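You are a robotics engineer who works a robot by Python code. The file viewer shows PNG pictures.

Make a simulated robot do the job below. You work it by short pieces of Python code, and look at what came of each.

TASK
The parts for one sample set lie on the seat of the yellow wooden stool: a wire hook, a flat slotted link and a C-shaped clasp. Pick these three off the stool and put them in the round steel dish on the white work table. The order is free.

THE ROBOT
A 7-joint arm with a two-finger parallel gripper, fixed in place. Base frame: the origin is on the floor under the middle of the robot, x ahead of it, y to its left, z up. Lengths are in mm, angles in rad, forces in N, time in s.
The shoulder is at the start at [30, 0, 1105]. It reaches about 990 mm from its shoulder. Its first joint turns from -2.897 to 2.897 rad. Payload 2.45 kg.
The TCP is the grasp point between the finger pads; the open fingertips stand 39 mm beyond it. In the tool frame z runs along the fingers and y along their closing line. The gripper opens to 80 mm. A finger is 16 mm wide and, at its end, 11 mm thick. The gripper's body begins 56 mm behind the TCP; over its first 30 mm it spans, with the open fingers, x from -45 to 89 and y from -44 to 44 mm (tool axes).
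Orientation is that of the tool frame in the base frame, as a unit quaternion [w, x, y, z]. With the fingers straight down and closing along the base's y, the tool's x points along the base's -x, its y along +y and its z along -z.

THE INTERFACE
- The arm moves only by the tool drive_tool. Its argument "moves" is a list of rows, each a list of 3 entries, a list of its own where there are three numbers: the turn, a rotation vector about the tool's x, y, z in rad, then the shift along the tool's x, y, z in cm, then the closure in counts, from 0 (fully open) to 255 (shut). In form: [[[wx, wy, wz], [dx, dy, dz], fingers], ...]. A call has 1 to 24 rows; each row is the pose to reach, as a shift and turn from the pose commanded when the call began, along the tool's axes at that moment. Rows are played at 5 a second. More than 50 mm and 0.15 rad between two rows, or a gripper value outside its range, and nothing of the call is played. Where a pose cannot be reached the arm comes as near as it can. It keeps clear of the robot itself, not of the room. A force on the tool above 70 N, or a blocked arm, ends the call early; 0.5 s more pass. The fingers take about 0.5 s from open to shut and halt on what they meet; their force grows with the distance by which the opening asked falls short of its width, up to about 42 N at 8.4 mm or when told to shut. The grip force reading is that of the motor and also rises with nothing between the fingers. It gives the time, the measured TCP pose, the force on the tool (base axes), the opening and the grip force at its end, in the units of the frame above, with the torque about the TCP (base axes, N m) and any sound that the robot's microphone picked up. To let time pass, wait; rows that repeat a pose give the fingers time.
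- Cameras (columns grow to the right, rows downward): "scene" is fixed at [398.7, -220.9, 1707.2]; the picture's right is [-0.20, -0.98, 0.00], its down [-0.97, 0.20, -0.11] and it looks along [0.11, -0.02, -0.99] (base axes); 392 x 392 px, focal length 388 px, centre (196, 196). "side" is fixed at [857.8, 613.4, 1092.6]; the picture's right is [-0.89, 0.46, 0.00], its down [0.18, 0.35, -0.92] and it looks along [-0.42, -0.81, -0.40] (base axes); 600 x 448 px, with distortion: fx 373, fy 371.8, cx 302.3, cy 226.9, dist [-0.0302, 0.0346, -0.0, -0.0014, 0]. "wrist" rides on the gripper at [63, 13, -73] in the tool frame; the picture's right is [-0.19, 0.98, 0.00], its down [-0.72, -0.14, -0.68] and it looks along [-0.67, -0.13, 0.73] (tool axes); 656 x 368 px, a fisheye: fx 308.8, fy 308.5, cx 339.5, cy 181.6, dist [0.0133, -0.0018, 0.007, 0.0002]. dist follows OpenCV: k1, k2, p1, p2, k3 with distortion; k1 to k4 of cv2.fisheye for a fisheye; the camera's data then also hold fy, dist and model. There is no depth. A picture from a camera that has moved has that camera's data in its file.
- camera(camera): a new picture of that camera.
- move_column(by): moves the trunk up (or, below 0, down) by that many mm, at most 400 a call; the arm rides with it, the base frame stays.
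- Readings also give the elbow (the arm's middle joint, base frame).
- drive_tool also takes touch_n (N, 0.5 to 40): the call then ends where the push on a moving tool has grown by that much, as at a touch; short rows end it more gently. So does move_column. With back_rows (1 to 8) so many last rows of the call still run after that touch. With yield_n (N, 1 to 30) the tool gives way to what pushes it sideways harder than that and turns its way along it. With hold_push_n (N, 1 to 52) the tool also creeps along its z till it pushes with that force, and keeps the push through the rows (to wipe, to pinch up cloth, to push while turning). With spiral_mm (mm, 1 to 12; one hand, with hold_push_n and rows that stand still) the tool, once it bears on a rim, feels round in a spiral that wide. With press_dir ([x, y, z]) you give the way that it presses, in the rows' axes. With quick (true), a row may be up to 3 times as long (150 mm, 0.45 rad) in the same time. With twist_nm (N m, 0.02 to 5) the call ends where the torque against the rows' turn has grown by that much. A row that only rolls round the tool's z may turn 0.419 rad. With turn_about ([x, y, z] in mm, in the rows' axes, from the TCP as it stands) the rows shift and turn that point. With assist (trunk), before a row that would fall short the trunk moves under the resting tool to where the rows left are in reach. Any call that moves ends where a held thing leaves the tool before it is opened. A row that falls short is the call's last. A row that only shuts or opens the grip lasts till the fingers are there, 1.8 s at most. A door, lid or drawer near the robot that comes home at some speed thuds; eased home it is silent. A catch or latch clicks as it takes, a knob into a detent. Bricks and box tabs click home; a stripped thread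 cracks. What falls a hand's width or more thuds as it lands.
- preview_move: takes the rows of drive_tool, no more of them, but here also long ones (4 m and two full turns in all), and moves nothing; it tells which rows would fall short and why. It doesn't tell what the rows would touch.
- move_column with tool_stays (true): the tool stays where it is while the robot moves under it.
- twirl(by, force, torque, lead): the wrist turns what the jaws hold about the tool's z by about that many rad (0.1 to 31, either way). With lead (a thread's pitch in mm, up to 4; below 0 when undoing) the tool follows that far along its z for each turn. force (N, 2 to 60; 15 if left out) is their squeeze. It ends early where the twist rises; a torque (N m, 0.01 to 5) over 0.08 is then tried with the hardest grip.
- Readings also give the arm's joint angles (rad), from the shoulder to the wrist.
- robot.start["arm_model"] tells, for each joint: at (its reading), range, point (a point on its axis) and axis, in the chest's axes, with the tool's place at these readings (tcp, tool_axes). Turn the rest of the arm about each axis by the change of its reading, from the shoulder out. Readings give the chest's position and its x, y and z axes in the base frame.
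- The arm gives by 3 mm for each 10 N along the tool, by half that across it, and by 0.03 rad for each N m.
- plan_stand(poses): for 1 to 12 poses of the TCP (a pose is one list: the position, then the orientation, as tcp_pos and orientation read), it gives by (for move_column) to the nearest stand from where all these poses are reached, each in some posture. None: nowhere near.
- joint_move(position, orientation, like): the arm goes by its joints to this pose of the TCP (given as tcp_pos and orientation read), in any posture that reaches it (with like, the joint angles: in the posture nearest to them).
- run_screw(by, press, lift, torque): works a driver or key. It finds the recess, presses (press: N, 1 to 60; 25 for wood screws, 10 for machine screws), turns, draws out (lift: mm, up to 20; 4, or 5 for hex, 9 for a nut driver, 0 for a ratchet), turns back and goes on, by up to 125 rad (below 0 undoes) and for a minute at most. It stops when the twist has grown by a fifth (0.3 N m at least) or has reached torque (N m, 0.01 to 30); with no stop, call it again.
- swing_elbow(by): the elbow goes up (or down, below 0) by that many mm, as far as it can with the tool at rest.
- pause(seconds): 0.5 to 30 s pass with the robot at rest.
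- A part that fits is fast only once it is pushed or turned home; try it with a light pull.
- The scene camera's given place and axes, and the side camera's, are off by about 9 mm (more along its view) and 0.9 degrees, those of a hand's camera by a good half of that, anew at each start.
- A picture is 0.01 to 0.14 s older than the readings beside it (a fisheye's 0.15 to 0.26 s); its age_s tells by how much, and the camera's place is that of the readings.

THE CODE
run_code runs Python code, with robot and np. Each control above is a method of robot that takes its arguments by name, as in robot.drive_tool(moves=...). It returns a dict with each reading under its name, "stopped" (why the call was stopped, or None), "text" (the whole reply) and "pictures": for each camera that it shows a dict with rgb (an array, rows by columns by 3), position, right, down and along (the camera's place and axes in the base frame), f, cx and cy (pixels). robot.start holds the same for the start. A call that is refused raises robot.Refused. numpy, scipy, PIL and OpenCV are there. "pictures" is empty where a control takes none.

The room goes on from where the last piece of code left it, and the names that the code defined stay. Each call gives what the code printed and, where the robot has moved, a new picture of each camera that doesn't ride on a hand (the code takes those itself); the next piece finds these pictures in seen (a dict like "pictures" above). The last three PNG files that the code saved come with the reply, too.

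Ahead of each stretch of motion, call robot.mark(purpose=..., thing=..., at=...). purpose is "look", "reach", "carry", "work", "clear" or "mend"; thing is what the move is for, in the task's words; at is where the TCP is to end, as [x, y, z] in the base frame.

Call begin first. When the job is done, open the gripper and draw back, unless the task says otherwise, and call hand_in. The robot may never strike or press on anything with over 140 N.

Request:
begin()

```text
The code runs in /workdir/runs/start0.
t: 0.0
tcp_pos: [424.0, 199.3, 1040.1]
orientation: [0.0, 0.0, 1.0, 0.0]
ft_force: [0.7, -1.1, 0.5]
ft_torque: [0.04, 0.02, 0.03]
grip_width: 80.0
grasp_force: 0.1
joint angles: [-0.572, 0.279, -0.119, 2.086, 0.047, 0.778, 0.426]
elbow: [158.0, 77.3, 1484.3]
trunk travel left (down, up): [-133.0, 407.0]
chest position: [-0.1, 0.3, 1104.6]
chest axes: [[1.0, -0.0003, -0.0003], [0.0003, 1.0, -0.0001], [0.0003, 0.0001, 1.0]]
at 0 s; pictures: scene, side
```

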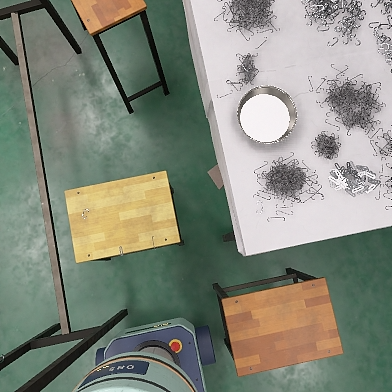

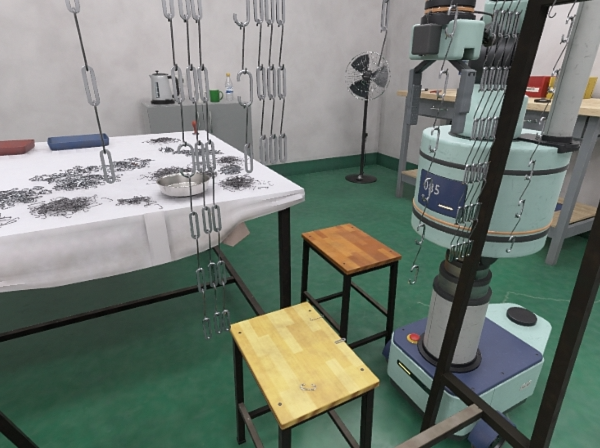

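```python
from PIL import Image
import cv2
print(robot.start.keys())
for k,v in robot.start.items():
    if k not in('pictures',): print(k, v)
for k,p in robot.start['pictures'].items():
    print(k,{a:b for a,b in p.items() if a!='rgb'})
def crop(p,box,s,name):
    rgb=p['rgb'] if isinstance(p,dict) else p
    im=Image.fromarray(rgb.astype(np.uint8)).crop(box); im=im.resize((im.width*s,im.height*s),Image.BICUBIC); im.save(name)
P=robot.start['pictures']
crop(P['scene'],(55,160,195,275),7,'a.png')
crop(P['side'],(220,290,390,440),6,'b.png')
w=robot.camera(camera='wrist')
print(w['text'])
W=w['pictures']['wrist']
print({a:b for a,b in W.items() if a!='rgb'})
crop(W,(0,0,656,368),2,'c.png')
```

```text
dict_keys(['stopped', 'text', 't', 'tcp_pos', 'orientation', 'ft_force', 'ft_torque', 'grip_width', 'grasp_force', 'joint angles', 'elbow', 'trunk travel left (down, up)', 'chest position', 'chest axes', 'pictures', 'arm_model'])
stopped None
text t: 0.0
tcp_pos: [424.0, 199.3, 1040.1]
orientation: [0.0, 0.0, 1.0, 0.0]
ft_force: [0.7, -1.1, 0.5]
ft_torque: [0.04, 0.02, 0.03]
grip_width: 80.0
grasp_force: 0.1
joint angles: [-0.572, 0.279, -0.119, 2.086, 0.047, 0.778, 0.426]
elbow: [158.0, 77.3, 1484.3]
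trunk travel left (down, up): [-133.0, 407.0]
chest position: [-0.1, 0.3, 1104.6]
chest axes: [[1.0, -0.0003, -0.0003], [0.0003, 1.0, -0.0001], [0.0003, 0.0001, 1.0]]
t 0.0
tcp_pos [424.0, 199.3, 1040.1]
orientation [0.0, 0.0, 1.0, 0.0]
ft_force [0.7, -1.1, 0.5]
ft_torque [0.04, 0.02, 0.03]
grip_width 80.0
grasp_force 0.1
joint angles [-0.572, 0.279, -0.119, 2.086, 0.047, 0.778, 0.426]
elbow [158.0, 77.3, 1484.3]
trunk travel left (down, up) [-133.0, 407.0]
chest position [-0.1, 0.3, 1104.6]
chest axes [[1.0, -0.0003, -0.0003], [0.0003, 1.0, -0.0001], [0.0003, 0.0001, 1.0]]
arm_model {'at': [-0.5716, 0.27978, -0.11798, 2.08619, 0.04643, 0.77807, 0.42551], 'range': [[-2.86234, 2.86234], [-1.46608, 2.05949], [-2.56563, 2.56563], [0.03491, 2.56563], [-2.86234, 2.86234], [-2.00713, 2.00713], [-3.00197, 3.00197]], 'point': [[29.7, -0.1, -172.8], [29.7, -0.1, 0.3], [57.9, 18.1, 117.2], [158.0, 76.9, 379.3], [259.5, 124.9, 321.8], [422.4, 198.6, 140.5], [422.4, 198.6, 70.5]], 'axis': [[0.0003, 0.0001, -1.0], [-0.541, 0.841, -0.0001], [0.2319, 0.1493, 0.9612], [-0.442, 0.8964, -0.0326], [0.6397, 0.2895, -0.712], [-0.4123, 0.911, 0.0], [0.0002, 0.0001, -1.0]], 'slides': [False, False, False, False, False, False, False], 'tcp': [422.4, 198.6, -63.2], 'tool_axes': [[-1.0, 0.0004, -0.0002], [0.0004, 1.0, 0.0001], [0.0002, 0.0001, -1.0]]}
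scene {'position': array([ 398.7, -220.9, 1707.2]), 'right': array([-0.2044, -0.9789,  0.    ]), 'down': array([-0.9729,  0.2031, -0.1106]), 'along': array([ 0.1083, -0.0226, -0.9939]), 'f': 387.9, 'cx': 196.0, 'cy': 196.0, 'age_s': 0.042}
wrist {'position': array([ 360.6,  211.6, 1113.4]), 'right': array([1.933e-01, 9.812e-01, 7.000e-04]), 'down': array([ 0.7181, -0.142 ,  0.6813]), 'along': array([ 0.6685, -0.1312, -0.732 ]), 'f': 308.8, 'cx': 339.5, 'cy': 181.6, 'fy': 308.5, 'dist': array([ 0.0133, -0.0018,  0.007 ,  0.0002]), 'model': 'fisheye', 'age_s': 0.195}
side {'position': array([ 857.8,  613.4, 1092.6]), 'right': array([-0.8871,  0.4616,  0.    ]), 'down': array([ 0.1846,  0.3548, -0.9165]), 'along': array([-0.4231, -0.813 , -0.4   ]), 'f': 373.0, 'cx': 302.3, 'cy': 226.9, 'fy': 371.8, 'dist': array([-0.0302,  0.0346, -0.    , -0.0014,  0.    ]), 'model': 'radial', 'age_s': 0.027}
taken
{'position': array([ 360.6,  211.6, 1113.4]), 'right': array([1.933e-01, 9.812e-01, 7.000e-04]), 'down': array([ 0.7181, -0.142 ,  0.6813]), 'along': array([ 0.6685, -0.1312, -0.732 ]), 'f': 308.8, 'cx': 339.5, 'cy': 181.6, 'fy': 308.5, 'dist': array([ 0.0133, -0.0018,  0.007 ,  0.0002]), 'model': 'fisheye', 'age_s': 0.195}
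at 0 s; pictures: a.png, b.png, c.png
```

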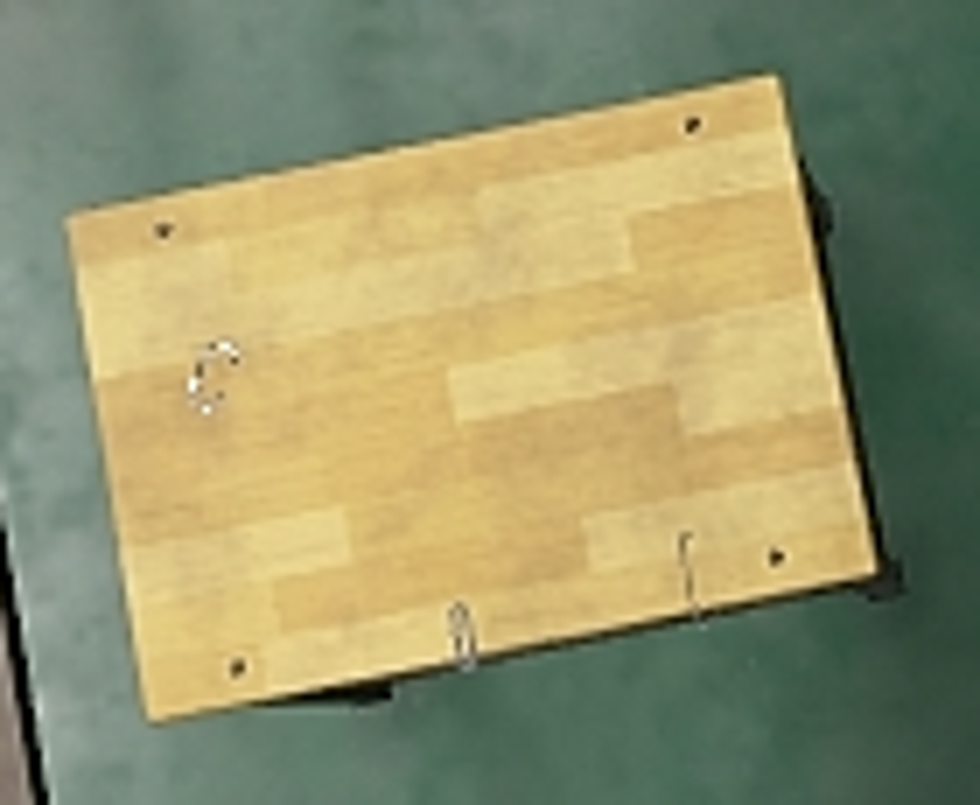

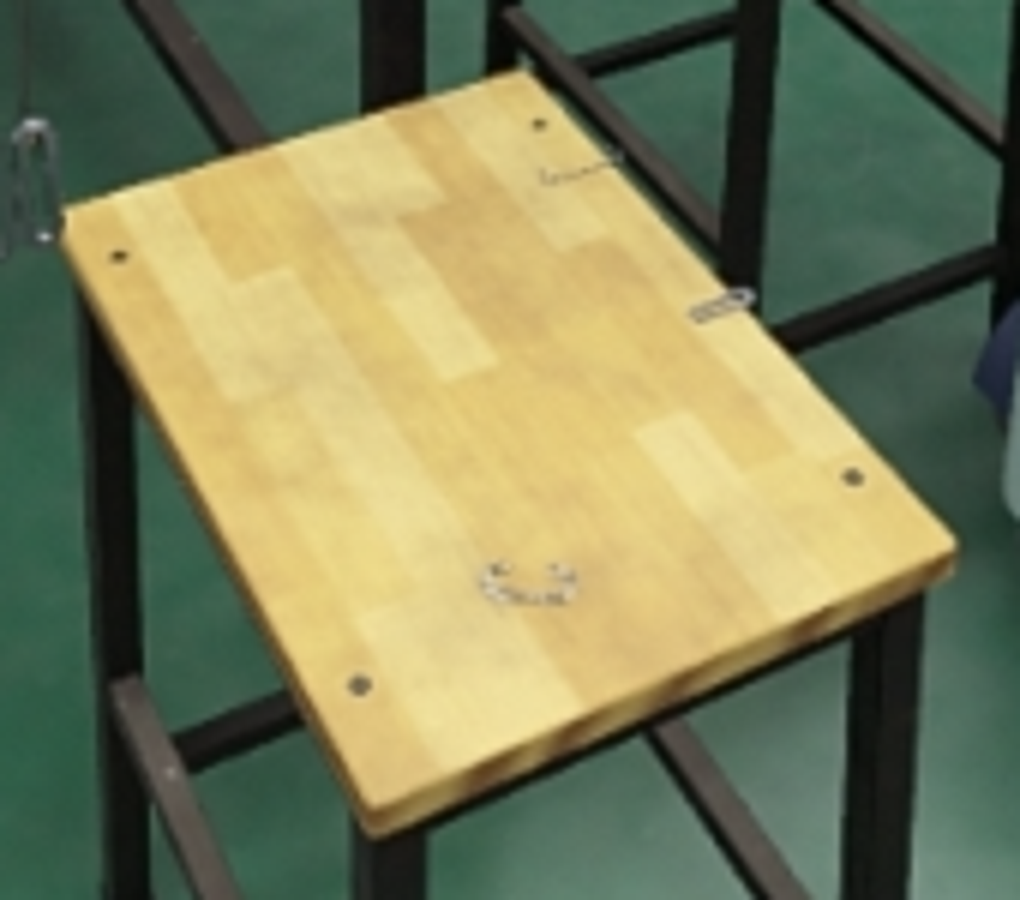

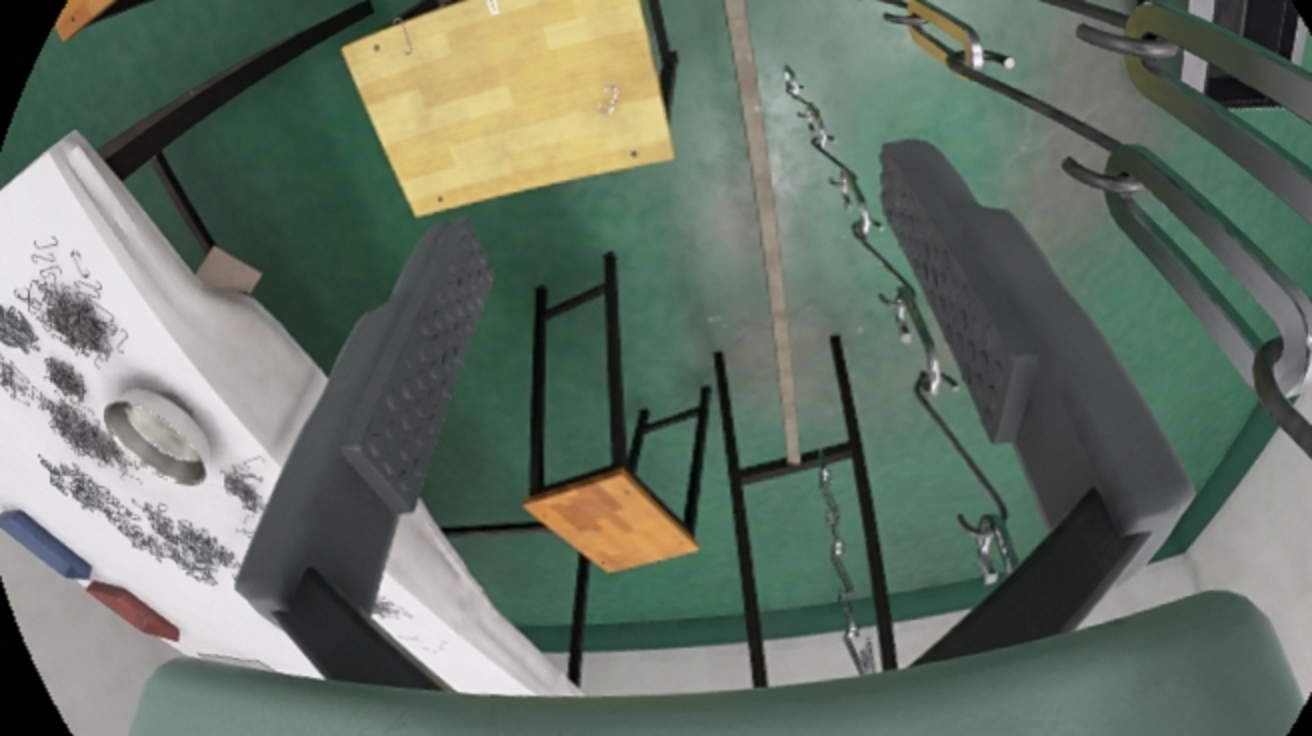

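```python
from scipy.spatial.transform import Rotation as Rot
from scipy.optimize import least_squares
def Kof(p): return np.array([[p['f'],0,p['cx']],[0,p.get('fy',p['f']),p['cy']],[0,0,1.]])
def Rof(p):
    R=np.array([p['right'],p['down'],p['along']],float).T
    u,s,vt=np.linalg.svd(R); return u@vt
def nrm(p,uv):
    uv=np.array(uv,float).reshape(-1,1,2); m=p.get('model')
    if m=='fisheye':
        K=Kof(p); x=(uv[:,0,0]-K[0,2])/K[0,0]; y=(uv[:,0,1]-K[1,2])/K[1,1]
        td=np.hypot(x,y); t=td.copy(); k=p['dist']
        for i in range(20):
            t=t-(t*(1+k[0]*t**2+k[1]*t**4+k[2]*t**6+k[3]*t**8)-td)/(1+3*k[0]*t**2+5*k[1]*t**4+7*k[2]*t**6+9*k[3]*t**8)
        s=np.sin(t)/np.maximum(td,1e-9)
        return np.c_[x*s,y*s,np.cos(t)]
    d=np.array(p['dist'],float) if m=='radial' else np.zeros(5)
    n=cv2.undistortPoints(uv,Kof(p),d).reshape(-1,2)
    v=np.c_[n,np.ones(len(n))]; return v/np.linalg.norm(v,axis=1)[:,None]
def ray(p,uv): return (Rof(p)@nrm(p,uv).T).T
def proj(p,X):
    X=np.array(X,float).reshape(-1,3); c=(X-p['position'])@Rof(p); m=p.get('model'); K=Kof(p)
    if m=='fisheye':
        r=np.hypot(c[:,0],c[:,1]); t=np.arctan2(r,c[:,2]); k=p['dist']
        td=t*(1+k[0]*t**2+k[1]*t**4+k[2]*t**6+k[3]*t**8); s=td/np.maximum(r,1e-9)
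        return np.c_[K[0,0]*c[:,0]*s+K[0,2],K[1,1]*c[:,1]*s+K[1,2]]
    d=np.array(p['dist'],float) if m=='radial' else np.zeros(5)
    return cv2.projectPoints(c,np.zeros(3),np.zeros(3),K,d)[0].reshape(-1,2)
def onz(p,uv,z):
    d=ray(p,uv); return p['position']+d*((z-p['position'][2])/d[:,2])[:,None]
def tri(obs):
    A=np.zeros((3,3)); b=np.zeros(3)
    for p,uv in obs:
        d=ray(p,uv)[0]; M=np.eye(3)-np.outer(d,d); A+=M; b+=M@p['position']
    X=np.linalg.solve(A,b)
    return X,[np.round(proj(p,X)[0]-uv,1) for p,uv in obs]
np.set_printoptions(precision=3,suppress=True,linewidth=160)
S0=P['scene'];D0=P['side'];W0=W
sc=lambda x,y:np.array([55+x/7-.5,160+y/7-.5]); sd=lambda x,y:np.array([220+x/6-.5,290+y/6-.5]); wr=lambda x,y:np.array([x/2-.5,y/2-.5])
pts={'h_farL':(sc(164,231),sd(360,685),wr(634,154)),'h_farR':(sc(693,124),sd(119,256),wr(440,199)),'h_nearR':(sc(776,557),sd(540,124),wr(376,47)),'h_nearL':(sc(238,667),sd(853,477),None),
'c_farL':(sc(66,217),sd(370,812),wr(674,159)),'c_farR':(sc(778,73),sd(62,211),wr(416,217)),'c_nearR':(sc(877,571),sd(523,68),wr(342,48)),'c_nearL':(sc(147,723),sd(959,541),None),
'clasp':(sc(212,377),sd(529,585),wr(609,100)),'link':(sc(462,636),sd(722,306),None),'hook':(sc(689,580),sd(582,172),wr(405,36))}
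for k,(a,b,c) in pts.items():
    o=[(S0,a),(D0,b)]
    print(k,*tri(o),end=' | ')
    if c is not None: print(*tri(o+[(W0,c)]))
    else: print()
crop(S0,(215,60,325,170),8,'a.png'); crop(D0,(140,150,240,220),9,'b.png'); crop(D0,(300,0,600,448),3,'c.png')
```

```text
h_farL [635.371 115.905 464.165] [array([ 1.1, -4. ]), array([6.7, 0. ])] | [632.646 111.656 460.685] [array([ 2.8, -3.3]), array([ 7. , -0.8]), array([2.7, 1.4])]
h_farR [ 635.448 -131.835  463.958] [array([ 0.7, -4.2]), array([5.5, 0.3])] | [ 632.458 -135.638  461.981] [array([ 2.1, -3.5]), array([ 6.2, -0.3]), array([2.2, 1.4])]
h_nearR [ 431.354 -132.037  464.344] [array([ 1.3, -4.3]), array([ 5. , -0.1])] | [ 428.188 -135.101  463.931] [array([ 2.4, -3.5]), array([ 5.5, -0.8]), array([2.4, 1.3])]
h_nearL [431.765 115.146 463.921] [array([ 1.8, -4.1]), array([ 6.2, -0.3])] | 
c_farL [651.602 159.77  461.579] [array([ 1.1, -4. ]), array([ 7.1, -0. ])] | [649.059 155.172 457.687] [array([ 3. , -3.4]), array([ 7.3, -1. ]), array([3. , 1.2])]
c_farR [ 649.321 -174.203  462.937] [array([ 0.6, -3.6]), array([4.6, 0.3])] | [ 646.768 -177.796  461.764] [array([ 1.8, -3. ]), array([ 5.1, -0.4]), array([2.1, 1. ])]
c_nearR [ 416.281 -175.9    463.657] [array([ 1.3, -4.4]), array([ 5. , -0.1])] | [ 413.574 -178.077  463.124] [array([ 2.1, -3.7]), array([ 5.5, -0.5]), array([1.7, 1.2])]
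c_nearL [415.663 159.    464.189] [array([ 2. , -4.2]), array([ 6.6, -0.3])] | 
clasp [564.438 104.94  464.552] [array([ 1.3, -4.2]), array([ 6.5, -0.1])] | [561.787 100.703 462.226] [array([ 3. , -3.6]), array([ 6.6, -1.1]), array([2.9, 1. ])]
link [424.973  13.495 465.487] [array([ 1.5, -4.2]), array([ 5.6, -0.2])] | 
hook [430.225 -91.956 463.86 ] [array([ 1.4, -4.6]), array([ 5.6, -0.1])] | [427.467 -95.569 464.118] [array([ 2.7, -4. ]), array([ 5.8, -1.2]), array([2.8, 0.8])]
at 0 s; pictures: a.png, b.png, c.png
```

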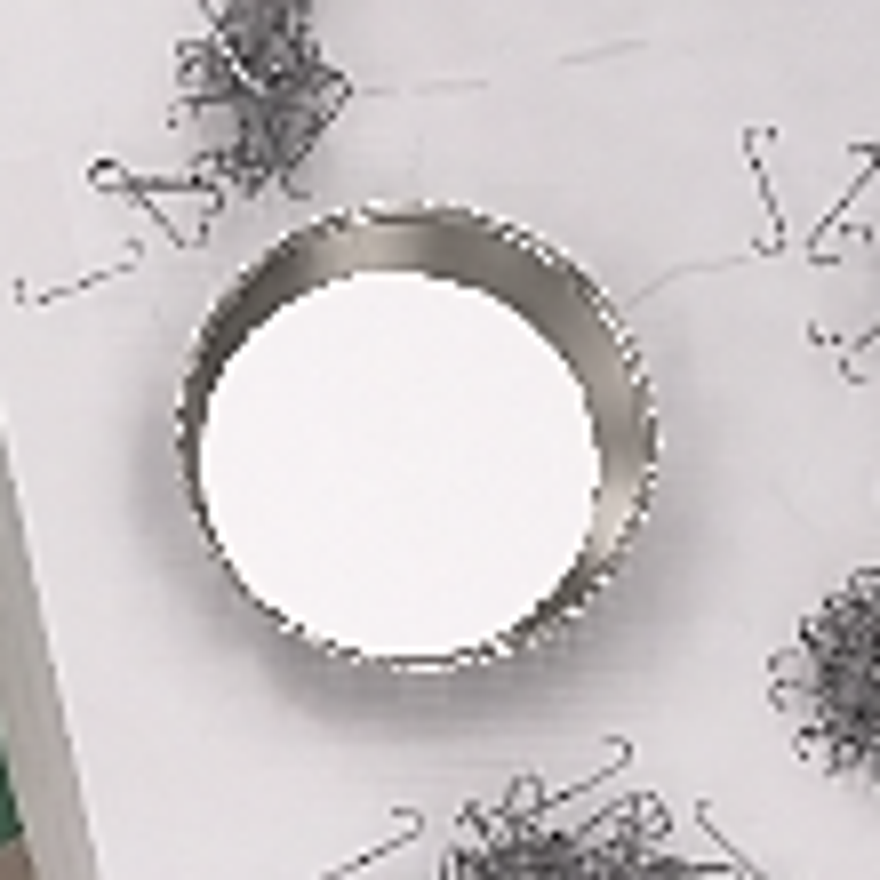

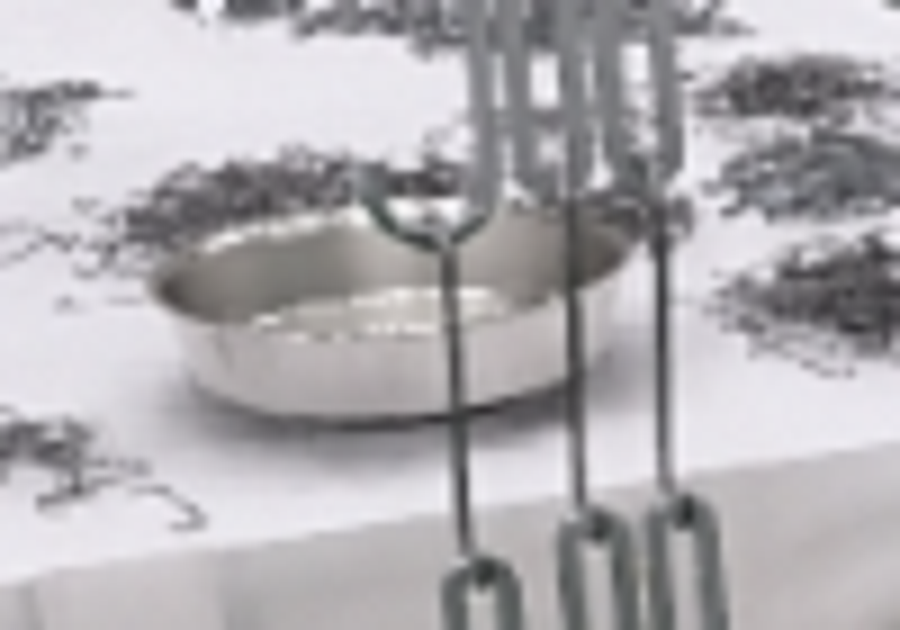

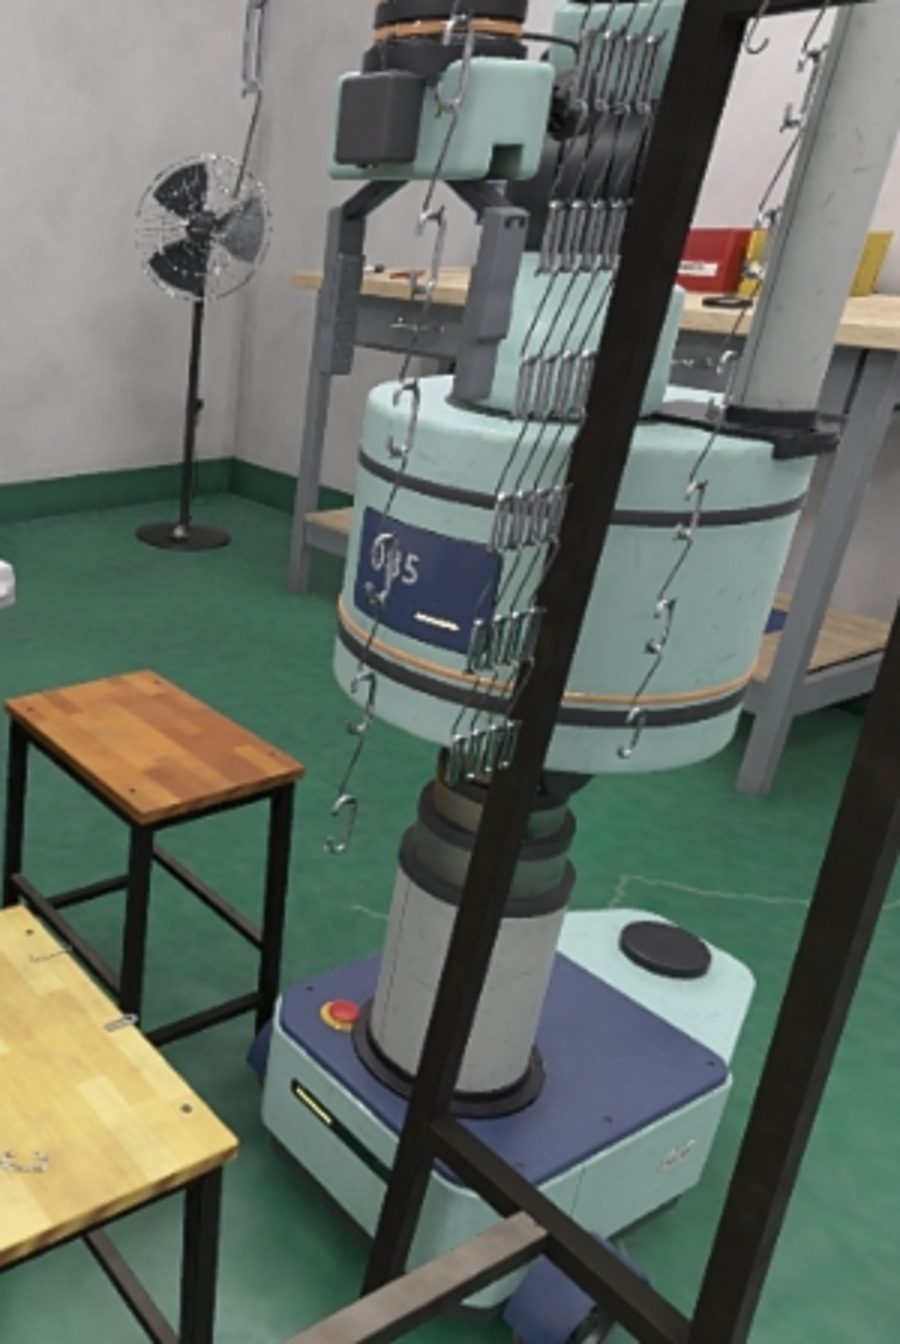

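```python
s2=lambda x,y:np.array([215+x/8-.5,60+y/8-.5]); d2=lambda x,y:np.array([140+x/9-.5,150+y/9-.5])
print('dish rim centre',tri([(S0,s2(418,436)),(D0,d2(402,265))]),tri([(S0,s2(418,436)),(D0,d2(402,265)),(W0,wr(155,443))]))
print('hook on table',tri([(S0,s2(28,298)),(D0,d2(196,524))]))
print('table corner',tri([(S0,(244,254)),(D0,(303,189)),(W0,wr(72,135))]))
print(onz(S0,[s2(176,436),s2(660,436),s2(418,200),s2(418,672)],790))
print(onz(S0,[s2(200,465),s2(600,465),s2(400,270),s2(400,660)],755))
print('edge',onz(S0,[(240,254),(210,120),(185,0)],752))
print('clasp axis',onz(S0,[sc(228,345),sc(200,410)],462), onz(D0,[sd(480,585),sd(578,582)],462))
print('link axis',onz(S0,[sc(457,603),sc(467,668)],462), onz(D0,[sd(690,317),sd(755,295)],462))
print('hook axis',onz(S0,[sc(682,537),sc(698,624)],462), onz(D0,[sd(540,183),sd(625,160)],462))
q0=[0,0,1,0]
print(robot.plan_stand(poses=[[564,105,500]+q0,[425,13,500]+q0,[430,-92,500]+q0,[650,-450,800]+q0,[650,-450,900]+q0])['text'])
crop(W0,(150,0,360,130),6,'a.png')
```

```text
dish rim centre (array([ 671.416, -455.318,  789.094]), [array([ 0.4, -4.6]), array([3.9, 0.9])]) (array([ 669.355, -457.525,  786.715]), [array([ 1.3, -3.6]), array([4.5, 1.5]), array([1. , 1.8])])
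hook on table (array([ 754.029, -353.093,  748.863]), [array([ 0.2, -4.8]), array([4.7, 1.1])])
table corner (array([ 346.165, -332.22 ,  737.728]), [array([ 0.4, -3.2]), array([5. , 3.4]), array([-4.2,  6.1])])
[[ 675.24  -379.436  790.   ]
 [ 645.114 -523.73   790.   ]
 [ 733.001 -468.327  790.   ]
 [ 588.605 -435.127  790.   ]]
[[ 675.027 -390.871  755.   ]
 [ 649.207 -514.54   755.   ]
 [ 724.366 -466.976  755.   ]
 [ 600.752 -438.638  755.   ]]
edge [[ 341.627 -318.526  752.   ]
 [ 685.123 -316.921  752.   ]
 [1015.484 -320.168  752.   ]]
clasp axis [[565.479 102.389 462.   ]
 [538.666 120.154 462.   ]] [[591.135  88.492 462.   ]
 [559.603 103.445 462.   ]]
link axis [[428.257  20.877 462.   ]
 [398.558  21.793 462.   ]] [[450.649   3.876 462.   ]
 [419.404   5.002 462.   ]]
hook axis [[436.65  -85.06  462.   ]
 [396.556 -84.624 462.   ]] [[ 463.361 -102.437  462.   ]
 [ 421.108  -99.216  462.   ]]
by: None
at 0 s; pictures: scene, side, a.png
```

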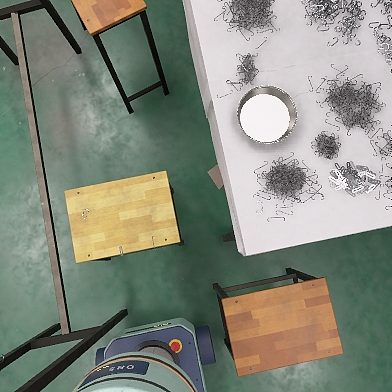

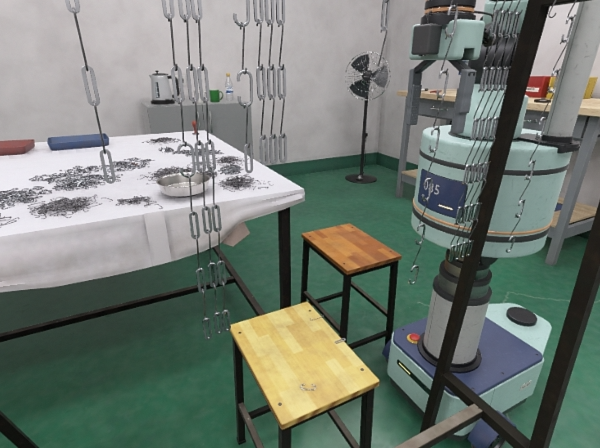

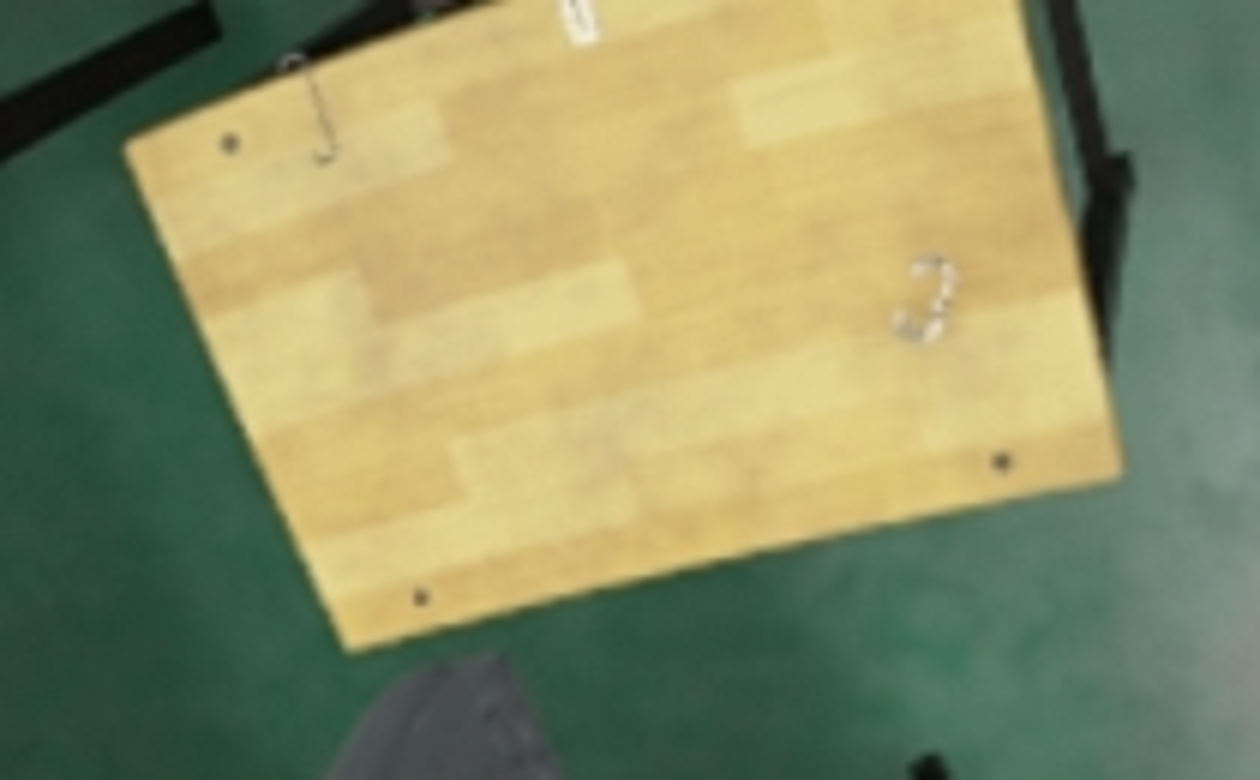

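```python
def q2R(q): return Rot.from_quat([q[1],q[2],q[3],q[0]])
def R2q(R):
    q=R.as_quat(); return [float(q[3]),float(q[0]),float(q[1]),float(q[2])]
Rdown=q2R([0,0,1,0])
def ori(yaw,lean=0,az=0):
    # yaw about base z (deg); lean of the fingers (deg) toward azimuth az (deg)
    a=np.radians(az); ax=np.array([np.sin(a),-np.cos(a),0])
    return Rot.from_rotvec(ax*np.radians(lean))*Rot.from_euler('z',yaw,degrees=True)*Rdown
print(ori(-35,20,-35).as_matrix())
for nm,p,R in [('clasp',[564,105,500],ori(-30)),('link',[425,13,500],ori(0)),('hook',[430,-92,500],ori(0)),('dish0',[665,-455,800],ori(-35)),('dish10',[660,-450,800],ori(-35,10,-35)),('dish15',[657,-449,800],ori(-35,15,-35)),('dish20',[653,-447,800],ori(-35,20,-35)),('dish20hi',[640,-440,880],ori(-35,20,-35))]:
    print(nm,robot.plan_stand(poses=[list(p)+R2q(R)])['text'])
AM=robot.start['arm_model']
def fk(q,chest=np.array([0,0,1104.6])):
    R=Rot.identity(); t=np.zeros(3); pts=[]
    for i in range(7):
        p=np.array(AM['point'][i]); a=np.array(AM['axis'][i]); a=a/np.linalg.norm(a)
        pts.append(R.apply(p)+t+chest)
        Ri=Rot.from_rotvec(a*(q[i]-AM['at'][i])); ti=p-Ri.apply(p)
        t=R.apply(ti)+t; R=R*Ri
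    return R.apply(AM['tcp'])+t+chest, R*Rot.from_matrix(np.array(AM['tool_axes']).T), np.array(pts)
print(fk(AM['at']))
```

```text
[[-0.77   0.574  0.28 ]
 [ 0.539  0.819 -0.196]
 [-0.342  0.    -0.94 ]]
clasp by: -100.0
link by: 0.0
hook by: 0.0
dish0 by: None
dish10 by: -100.0
dish15 by: -100.0
dish20 by: -100.0
dish20hi by: 0.0
(array([ 422.4,  198.6, 1041.4]), Rotation.from_matrix(array([[-1.,  0.,  0.],
                            [ 0.,  1.,  0.],
                            [-0.,  0., -1.]])), array([[  29.7,   -0.1,  931.8],
       [  29.7,   -0.1, 1104.9],
       [  57.9,   18.1, 1221.8],
       [ 158. ,   76.9, 1483.9],
       [ 259.5,  124.9, 1426.4],
       [ 422.4,  198.6, 1245.1],
       [ 422.4,  198.6, 1175.1]]))
at 0 s; pictures: scene, side
```

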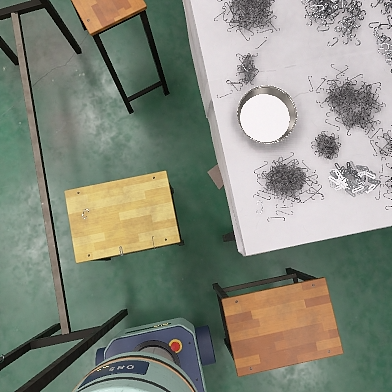

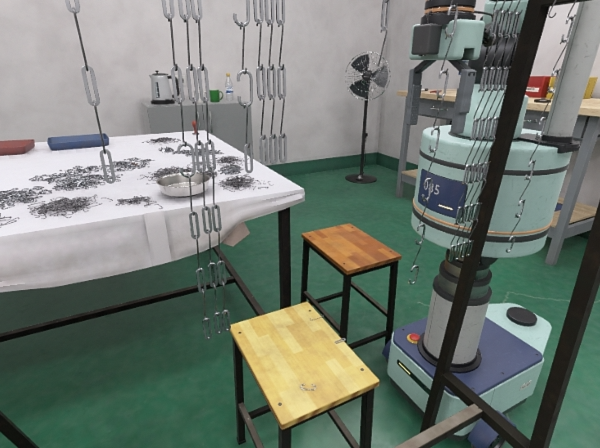

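```python
print('clasp chain bottom',tri([(D0,(413,277)),(W0,wr(790,78))]))
print('rack bar',tri([(S0,(65,332)),(D0,(480,411))]), onz(S0,[(65,332),(16,10)],300))
print('brown stool',onz(S0,[(221,298),(236,376),(326,278),(343,353)],460))
print('link chain rays',ray(W0,[wr(945,35),wr(1200,260),wr(1250,100)]))
for y in (280,300,320,340):
    d=ray(D0,[(483,128),(493,80),(460,250),(444,30),(413,277),(510,245)]); print(y,(D0['position']+d*((y-D0['position'][1])/d[:,1])[:,None]).round(0).tolist())
    d=ray(W0,[wr(945,35),wr(1200,260),wr(1250,100)]); print('  w',(W0['position']+d*((y-W0['position'][1])/d[:,1])[:,None]).round(0).tolist())
print('chest bottom', proj(D0,[[0,0,650],[0,0,700],[150,110,650],[150,110,700]]))
print(robot.plan_stand(poses=[[564,105,500]+R2q(ori(-30)),[425,13,500]+q0,[430,-92,500]+q0,[657,-449,800]+R2q(ori(-35,15,-35))])['text'])
```

```text
clasp chain bottom (array([467.77 , 248.742, 785.506]), [array([2.2, 0.6]), array([-2.1,  2.3])])
rack bar (array([195.031, 264.695, 357.89 ]), [array([ 2.4, -3.7]), array([ 6.2, -0.4])]) [[ 175.489  295.842  300.   ]
 [1400.261  279.031  300.   ]]
brown stool [[ 202.752 -260.257  460.   ]
 [ -35.95  -255.851  460.   ]
 [ 195.327 -598.191  460.   ]
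 [ -37.12  -594.778  460.   ]]
link chain rays [[ 0.244  0.354 -0.903]
 [ 0.478  0.656 -0.584]
 [ 0.255  0.728 -0.637]]
280 [[415.0, 280.0, 1017.0], [414.0, 280.0, 1076.0], [415.0, 280.0, 836.0], [510.0, 280.0, 1129.0], [506.0, 280.0, 814.0], [291.0, 280.0, 816.0]]
  w [[408.0, 280.0, 939.0], [410.0, 280.0, 1053.0], [385.0, 280.0, 1054.0]]
300 [[442.0, 300.0, 1022.0], [440.0, 300.0, 1077.0], [442.0, 300.0, 852.0], [531.0, 300.0, 1126.0], [527.0, 300.0, 831.0], [325.0, 300.0, 833.0]]
  w [[421.0, 300.0, 888.0], [425.0, 300.0, 1035.0], [392.0, 300.0, 1036.0]]
320 [[468.0, 320.0, 1026.0], [467.0, 320.0, 1078.0], [468.0, 320.0, 867.0], [551.0, 320.0, 1124.0], [548.0, 320.0, 848.0], [359.0, 320.0, 849.0]]
  w [[435.0, 320.0, 837.0], [440.0, 320.0, 1017.0], [399.0, 320.0, 1019.0]]
340 [[495.0, 340.0, 1031.0], [493.0, 340.0, 1079.0], [495.0, 340.0, 882.0], [572.0, 340.0, 1122.0], [569.0, 340.0, 864.0], [393.0, 340.0, 866.0]]
  w [[449.0, 340.0, 786.0], [454.0, 340.0, 999.0], [406.0, 340.0, 1001.0]]
chest bottom [[472.712 237.442]
 [476.031 221.027]
 [467.719 267.1  ]
 [471.535 248.467]]
by: -100.0
at 0 s; pictures: scene, side
```

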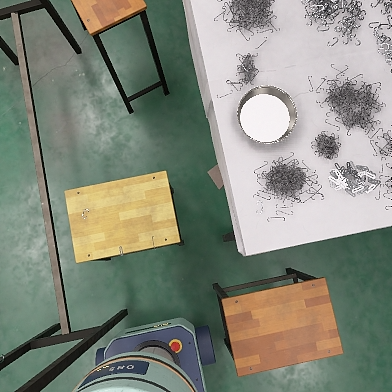

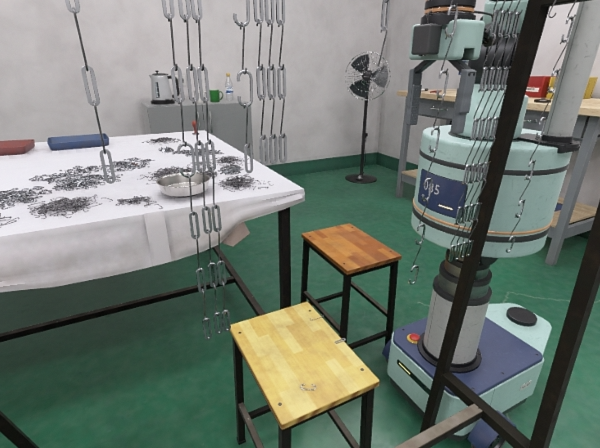

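```python
from scipy.interpolate import CubicSpline, PchipInterpolator
from scipy.spatial.transform import Slerp
ST={'p':np.array(robot.start['tcp_pos'],float),'R':q2R(robot.start['orientation']),'g':0,'last':robot.start}
def rows_of(poses):
    p0,R0=ST['p'],ST['R']
    return [[(R0.inv()*R).as_rotvec().tolist(),(R0.inv().apply(np.array(p,float)-p0)/10).tolist(),int(round(g))] for p,R,g in poses]
def bez(ctrl,u):
    c=np.array(ctrl,float)[None].repeat(len(u),0)
    while c.shape[1]>1: c=c[:,:-1]*(1-u)[:,None,None]+c[:,1:]*u[:,None,None]
    return c[:,0]
def ease(n,ramp=3):
    v=np.minimum(1,np.minimum(np.arange(n)+.6,np.arange(n)[::-1]+.6)/ramp); s=np.cumsum(v); return s/s[-1]
def path(ctrl,R1,g1,vmax=42,wmax=0.13,rs=(0,1),gs=(0,1),nmin=2):
    u=np.linspace(0,1,400); C=bez([ST['p']]+list(ctrl),u); L=np.r_[0,np.cumsum(np.linalg.norm(np.diff(C,axis=0),axis=1))]+u*1e-6
    dR=(ST['R'].inv()*R1).as_rotvec()
    for n in range(nmin,25):
        s=ease(n); pos=np.array([np.interp(s*L[-1],L,C[:,k]) for k in range(3)]).T
        r=np.clip((s-rs[0])/(rs[1]-rs[0]),0,1); g=np.clip((s-gs[0])/(gs[1]-gs[0]),0,1)
        if np.diff(np.r_[0,s]).max()*L[-1]<=vmax and np.diff(np.r_[0,r]).max()*np.linalg.norm(dR)<=wmax: break
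    return [(pos[i],ST['R']*Rot.from_rotvec(dR*r[i]),ST['g']+(g1-ST['g'])*g[i]) for i in range(n)]
def sync(r): ST['p']=np.array(r['tcp_pos'],float); ST['R']=q2R(r['orientation'])
def go(poses,**kw):
    r=robot.drive_tool(moves=rows_of(poses),**kw); ST['last']=r
    ST['p']=np.array(poses[-1][0],float); ST['R']=poses[-1][1]; ST['g']=poses[-1][2]
    print(r['text']); print('err',np.array(r['tcp_pos'])-ST['p'],np.degrees((q2R(r['orientation'])*ST['R'].inv()).as_rotvec()))
    if r['stopped']: sync(r)
    return r
def prev(poses): print(robot.preview_move(moves=rows_of(poses))['text'])
SH=[dict(W0,tcp=np.array(robot.start['tcp_pos']),Rt=q2R(robot.start['orientation']),gw=80.0)]
def shot(n=4):
    ps=[robot.camera(camera='wrist')['pictures']['wrist'] for i in range(n+1)][1:]
    p=dict(ps[-1]); p['rgb']=np.mean([x['rgb'].astype(float) for x in ps],0).round().astype(np.uint8)
    r=ST['last']; p.update(tcp=np.array(r['tcp_pos']),Rt=q2R(r['orientation']),gw=r['grip_width']); SH.append(p); return p
pp=path([[470,110,1010],[550,100,900],[555,102,750]],ori(58),92,rs=(0.08,1))
print(len(pp)); pv=robot.preview_move(moves=rows_of(pp)); print(pv)
```

```text
12
{'stopped': None, 'text': 'every row is in reach', 'every row is in reach': '', 'pictures': {}}
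at 0 s; pictures: scene, side
```

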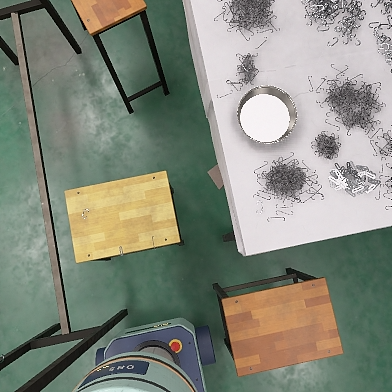

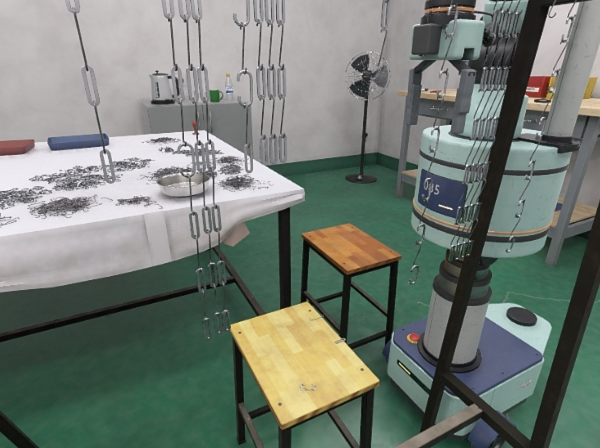

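```python
def fixed(cam,n=6):
    ps=[robot.camera(camera=cam)['pictures'][cam] for i in range(n)]
    p=dict(ps[-1]); p['rgb']=np.mean([x['rgb'].astype(float) for x in ps],0).round().astype(np.uint8); return p
S0a=fixed('scene'); D0a=fixed('side'); SH.clear(); w0=shot()
robot.mark(purpose='reach',thing='C-shaped clasp',at=[555,102,650])
r=go(pp)
w1=shot(); D1=fixed('side'); S1=fixed('scene')
if not r['stopped']:
    r=robot.move_column(by=-100); print(r['text']); ST['last']=r; ST['p']=ST['p']+[0,0,-100]
    w2=shot(); D2=fixed('side'); S2=fixed('scene')
    crop(w2,(0,0,656,368),2,'b.png')
crop(w1,(0,0,656,368),2,'a.png')
```

```text
t: 4.5
tcp_pos: [553.4, 99.5, 751.9]
orientation: [0.0, -0.484, 0.875, -0.001]
ft_force: [-0.6, -0.3, -0.2]
ft_torque: [-0.02, 0.01, 0.0]
grip_width: 50.1
grasp_force: 0.1
joint angles: [-0.127, 1.002, 0.079, 1.775, -0.194, 0.37, -0.66]
elbow: [389.6, 50.1, 1291.2]
joints allow a turn about the tool's z of: [4.712, -3.142]
trunk travel left (down, up): [-133.0, 407.0]
chest position: [-0.4, 0.2, 1104.6]
chest axes: [[1.0, -0.0001, -0.0003], [0.0001, 1.0, 0.0], [0.0003, 0.0, 1.0]]
err [-1.6 -2.5  1.9] [-0.1   -0.056 -0.102]
t: 6.2
tcp_pos: [555.2, 98.9, 652.4]
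orientation: [0.0, -0.484, 0.875, -0.001]
ft_force: [-0.4, 0.1, 0.4]
ft_torque: [0.0, -0.02, -0.01]
grip_width: 50.1
grasp_force: 0.1
joint angles: [-0.127, 1.0, 0.079, 1.777, -0.192, 0.372, -0.661]
elbow: [387.5, 49.9, 1191.5]
trunk travel left (down, up): [-33.0, 507.0]
chest position: [0.9, 1.3, 1003.5]
chest axes: [[1.0, 0.0006, -0.0004], [-0.0006, 1.0, -0.0001], [0.0004, 0.0001, 1.0]]
at 6 s; pictures: scene, side, b.png, a.png
```

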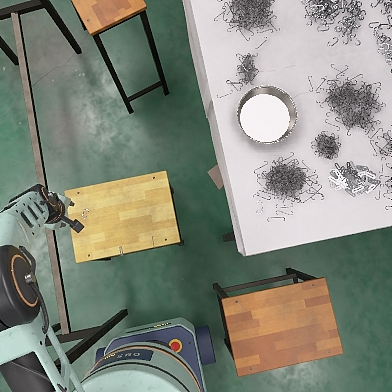

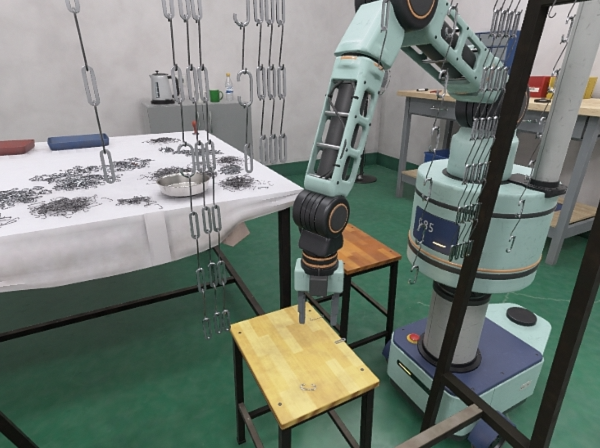

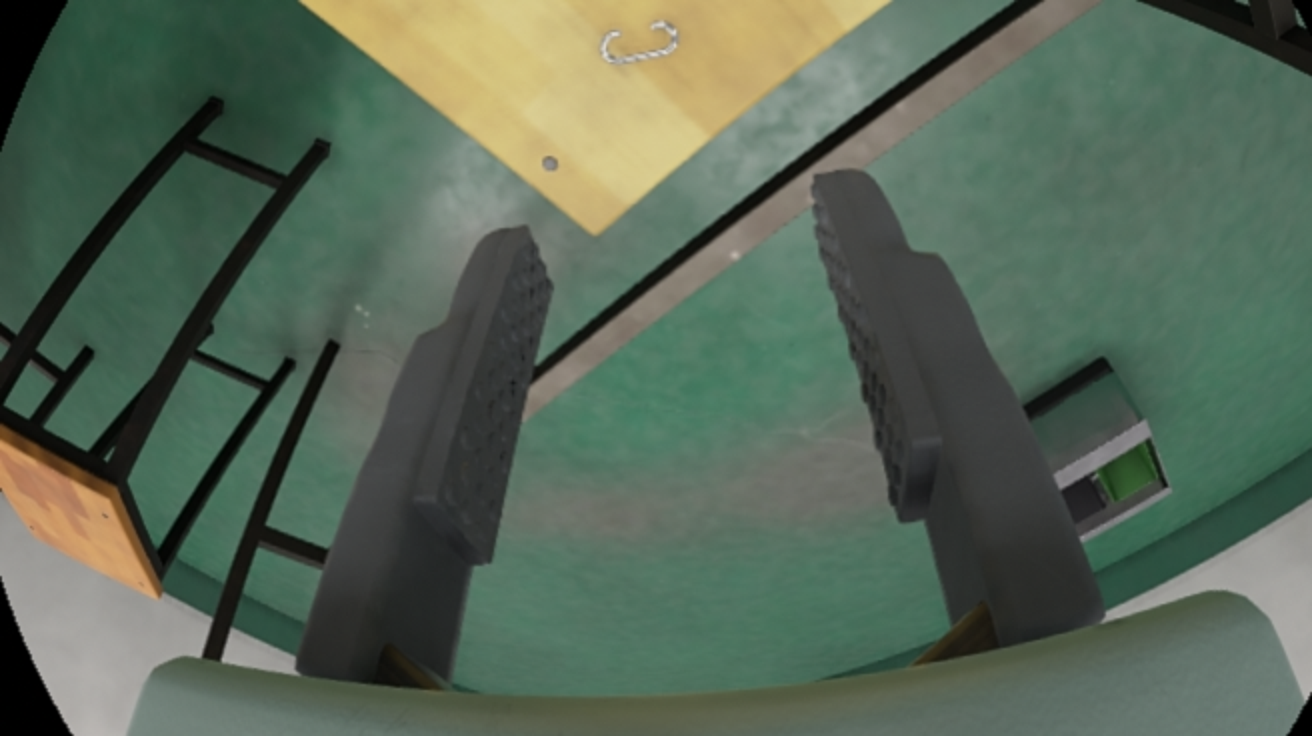

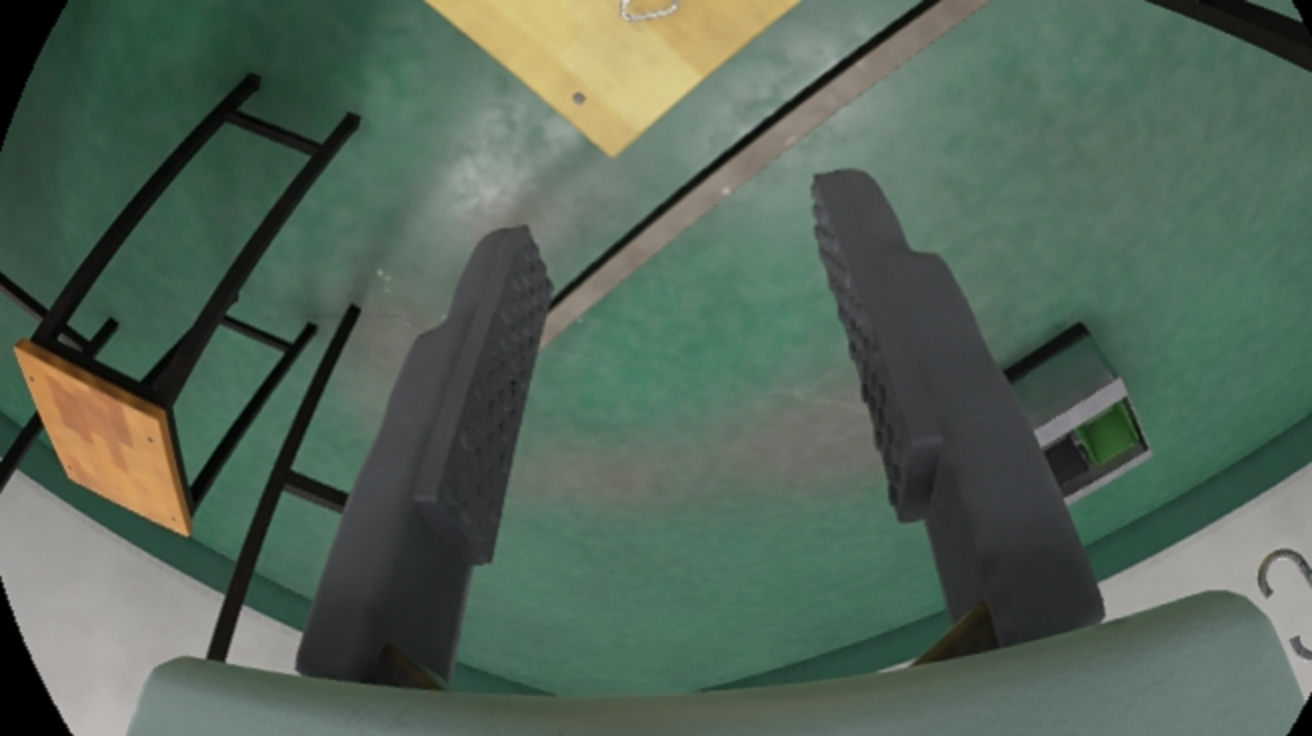

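```python
print('hole',tri([(w0,wr(634,154)),(w1,wr(579,98)),(w2,wr(550,163))]))
print('corner',tri([(w0,wr(675,159)),(w1,wr(613,158)),(w2,wr(596,237))]))
print('clasp',tri([(w0,wr(609,100)),(w2,wr(639,43))]))
def toolcam(p):
    q=dict(p); Ri=p['Rt'].inv()
    q['position']=Ri.apply(p['position']-p['tcp'])
    for k in('right','down','along'): q[k]=Ri.apply(p[k])
    return q
for p in (w0,w1,w2):
    t=toolcam(p); print(t['position'],t['right'],t['down'],t['along'])
def onax(p,uv,ax,v):
    d=ray(p,uv); return p['position']+d*((v-p['position'][ax])/d[:,ax])[:,None]
T=toolcam(w2)
print('open near',onax(T,[wr(362,451),wr(1017,358),wr(466,219),wr(884,146)],0,8))
print('open far',onax(T,[wr(413,511),wr(994,441),wr(493,272)],0,-8))
print('50 near',onax(T,[wr(436,500),wr(916,441),wr(527,226),wr(814,175)],0,8))
print('50 far',onax(T,[wr(491,562),wr(900,521),wr(553,286)],0,-8))
crop(w2,(190,70,490,300),4,'a.png'); crop(w2,(285,0,355,45),14,'b.png'); crop(D2,(280,240,360,340),9,'c.png')
```

```text
hole (array([645.181, 100.851, 432.336]), [array([0.1, 2.1]), array([ 1. , -0.1]), array([ 2.5, -3.2])])
corner (array([660.203, 146.904, 434.649]), [array([-0.1,  2.1]), array([1.2, 0.2]), array([ 2.1, -3.1])])
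clasp (array([571.572,  89.175, 425.726]), [array([0.5, 0.9]), array([ 1.2, -2.2])])
[ 63.4  12.3 -73.3] [-0.193  0.981 -0.001] [-0.718 -0.142 -0.681] [-0.668 -0.131  0.732]
[ 62.151  11.335 -71.16 ] [-0.192  0.981  0.001] [-0.719 -0.14  -0.681] [-0.668 -0.132  0.732]
[ 62.344  12.395 -71.261] [-0.193  0.981  0.001] [-0.718 -0.141 -0.682] [-0.669 -0.132  0.731]
open near [[  8.    -45.14  -20.612]
 [  8.     44.739 -19.576]
 [  8.    -46.876  45.594]
 [  8.     44.4    45.208]]
open far [[ -8.    -45.487 -20.163]
 [ -8.     44.3   -19.9  ]
 [ -8.    -46.813  47.183]]
50 near [[  8.    -29.263 -30.293]
 [  8.     28.252 -29.765]
 [  8.    -29.77   35.533]
 [  8.     27.77   35.879]]
50 far [[ -8.    -28.941 -30.152]
 [ -8.     27.625 -30.186]
 [ -8.    -29.509  36.287]]
at 6 s; pictures: a.png, b.png, c.png
```

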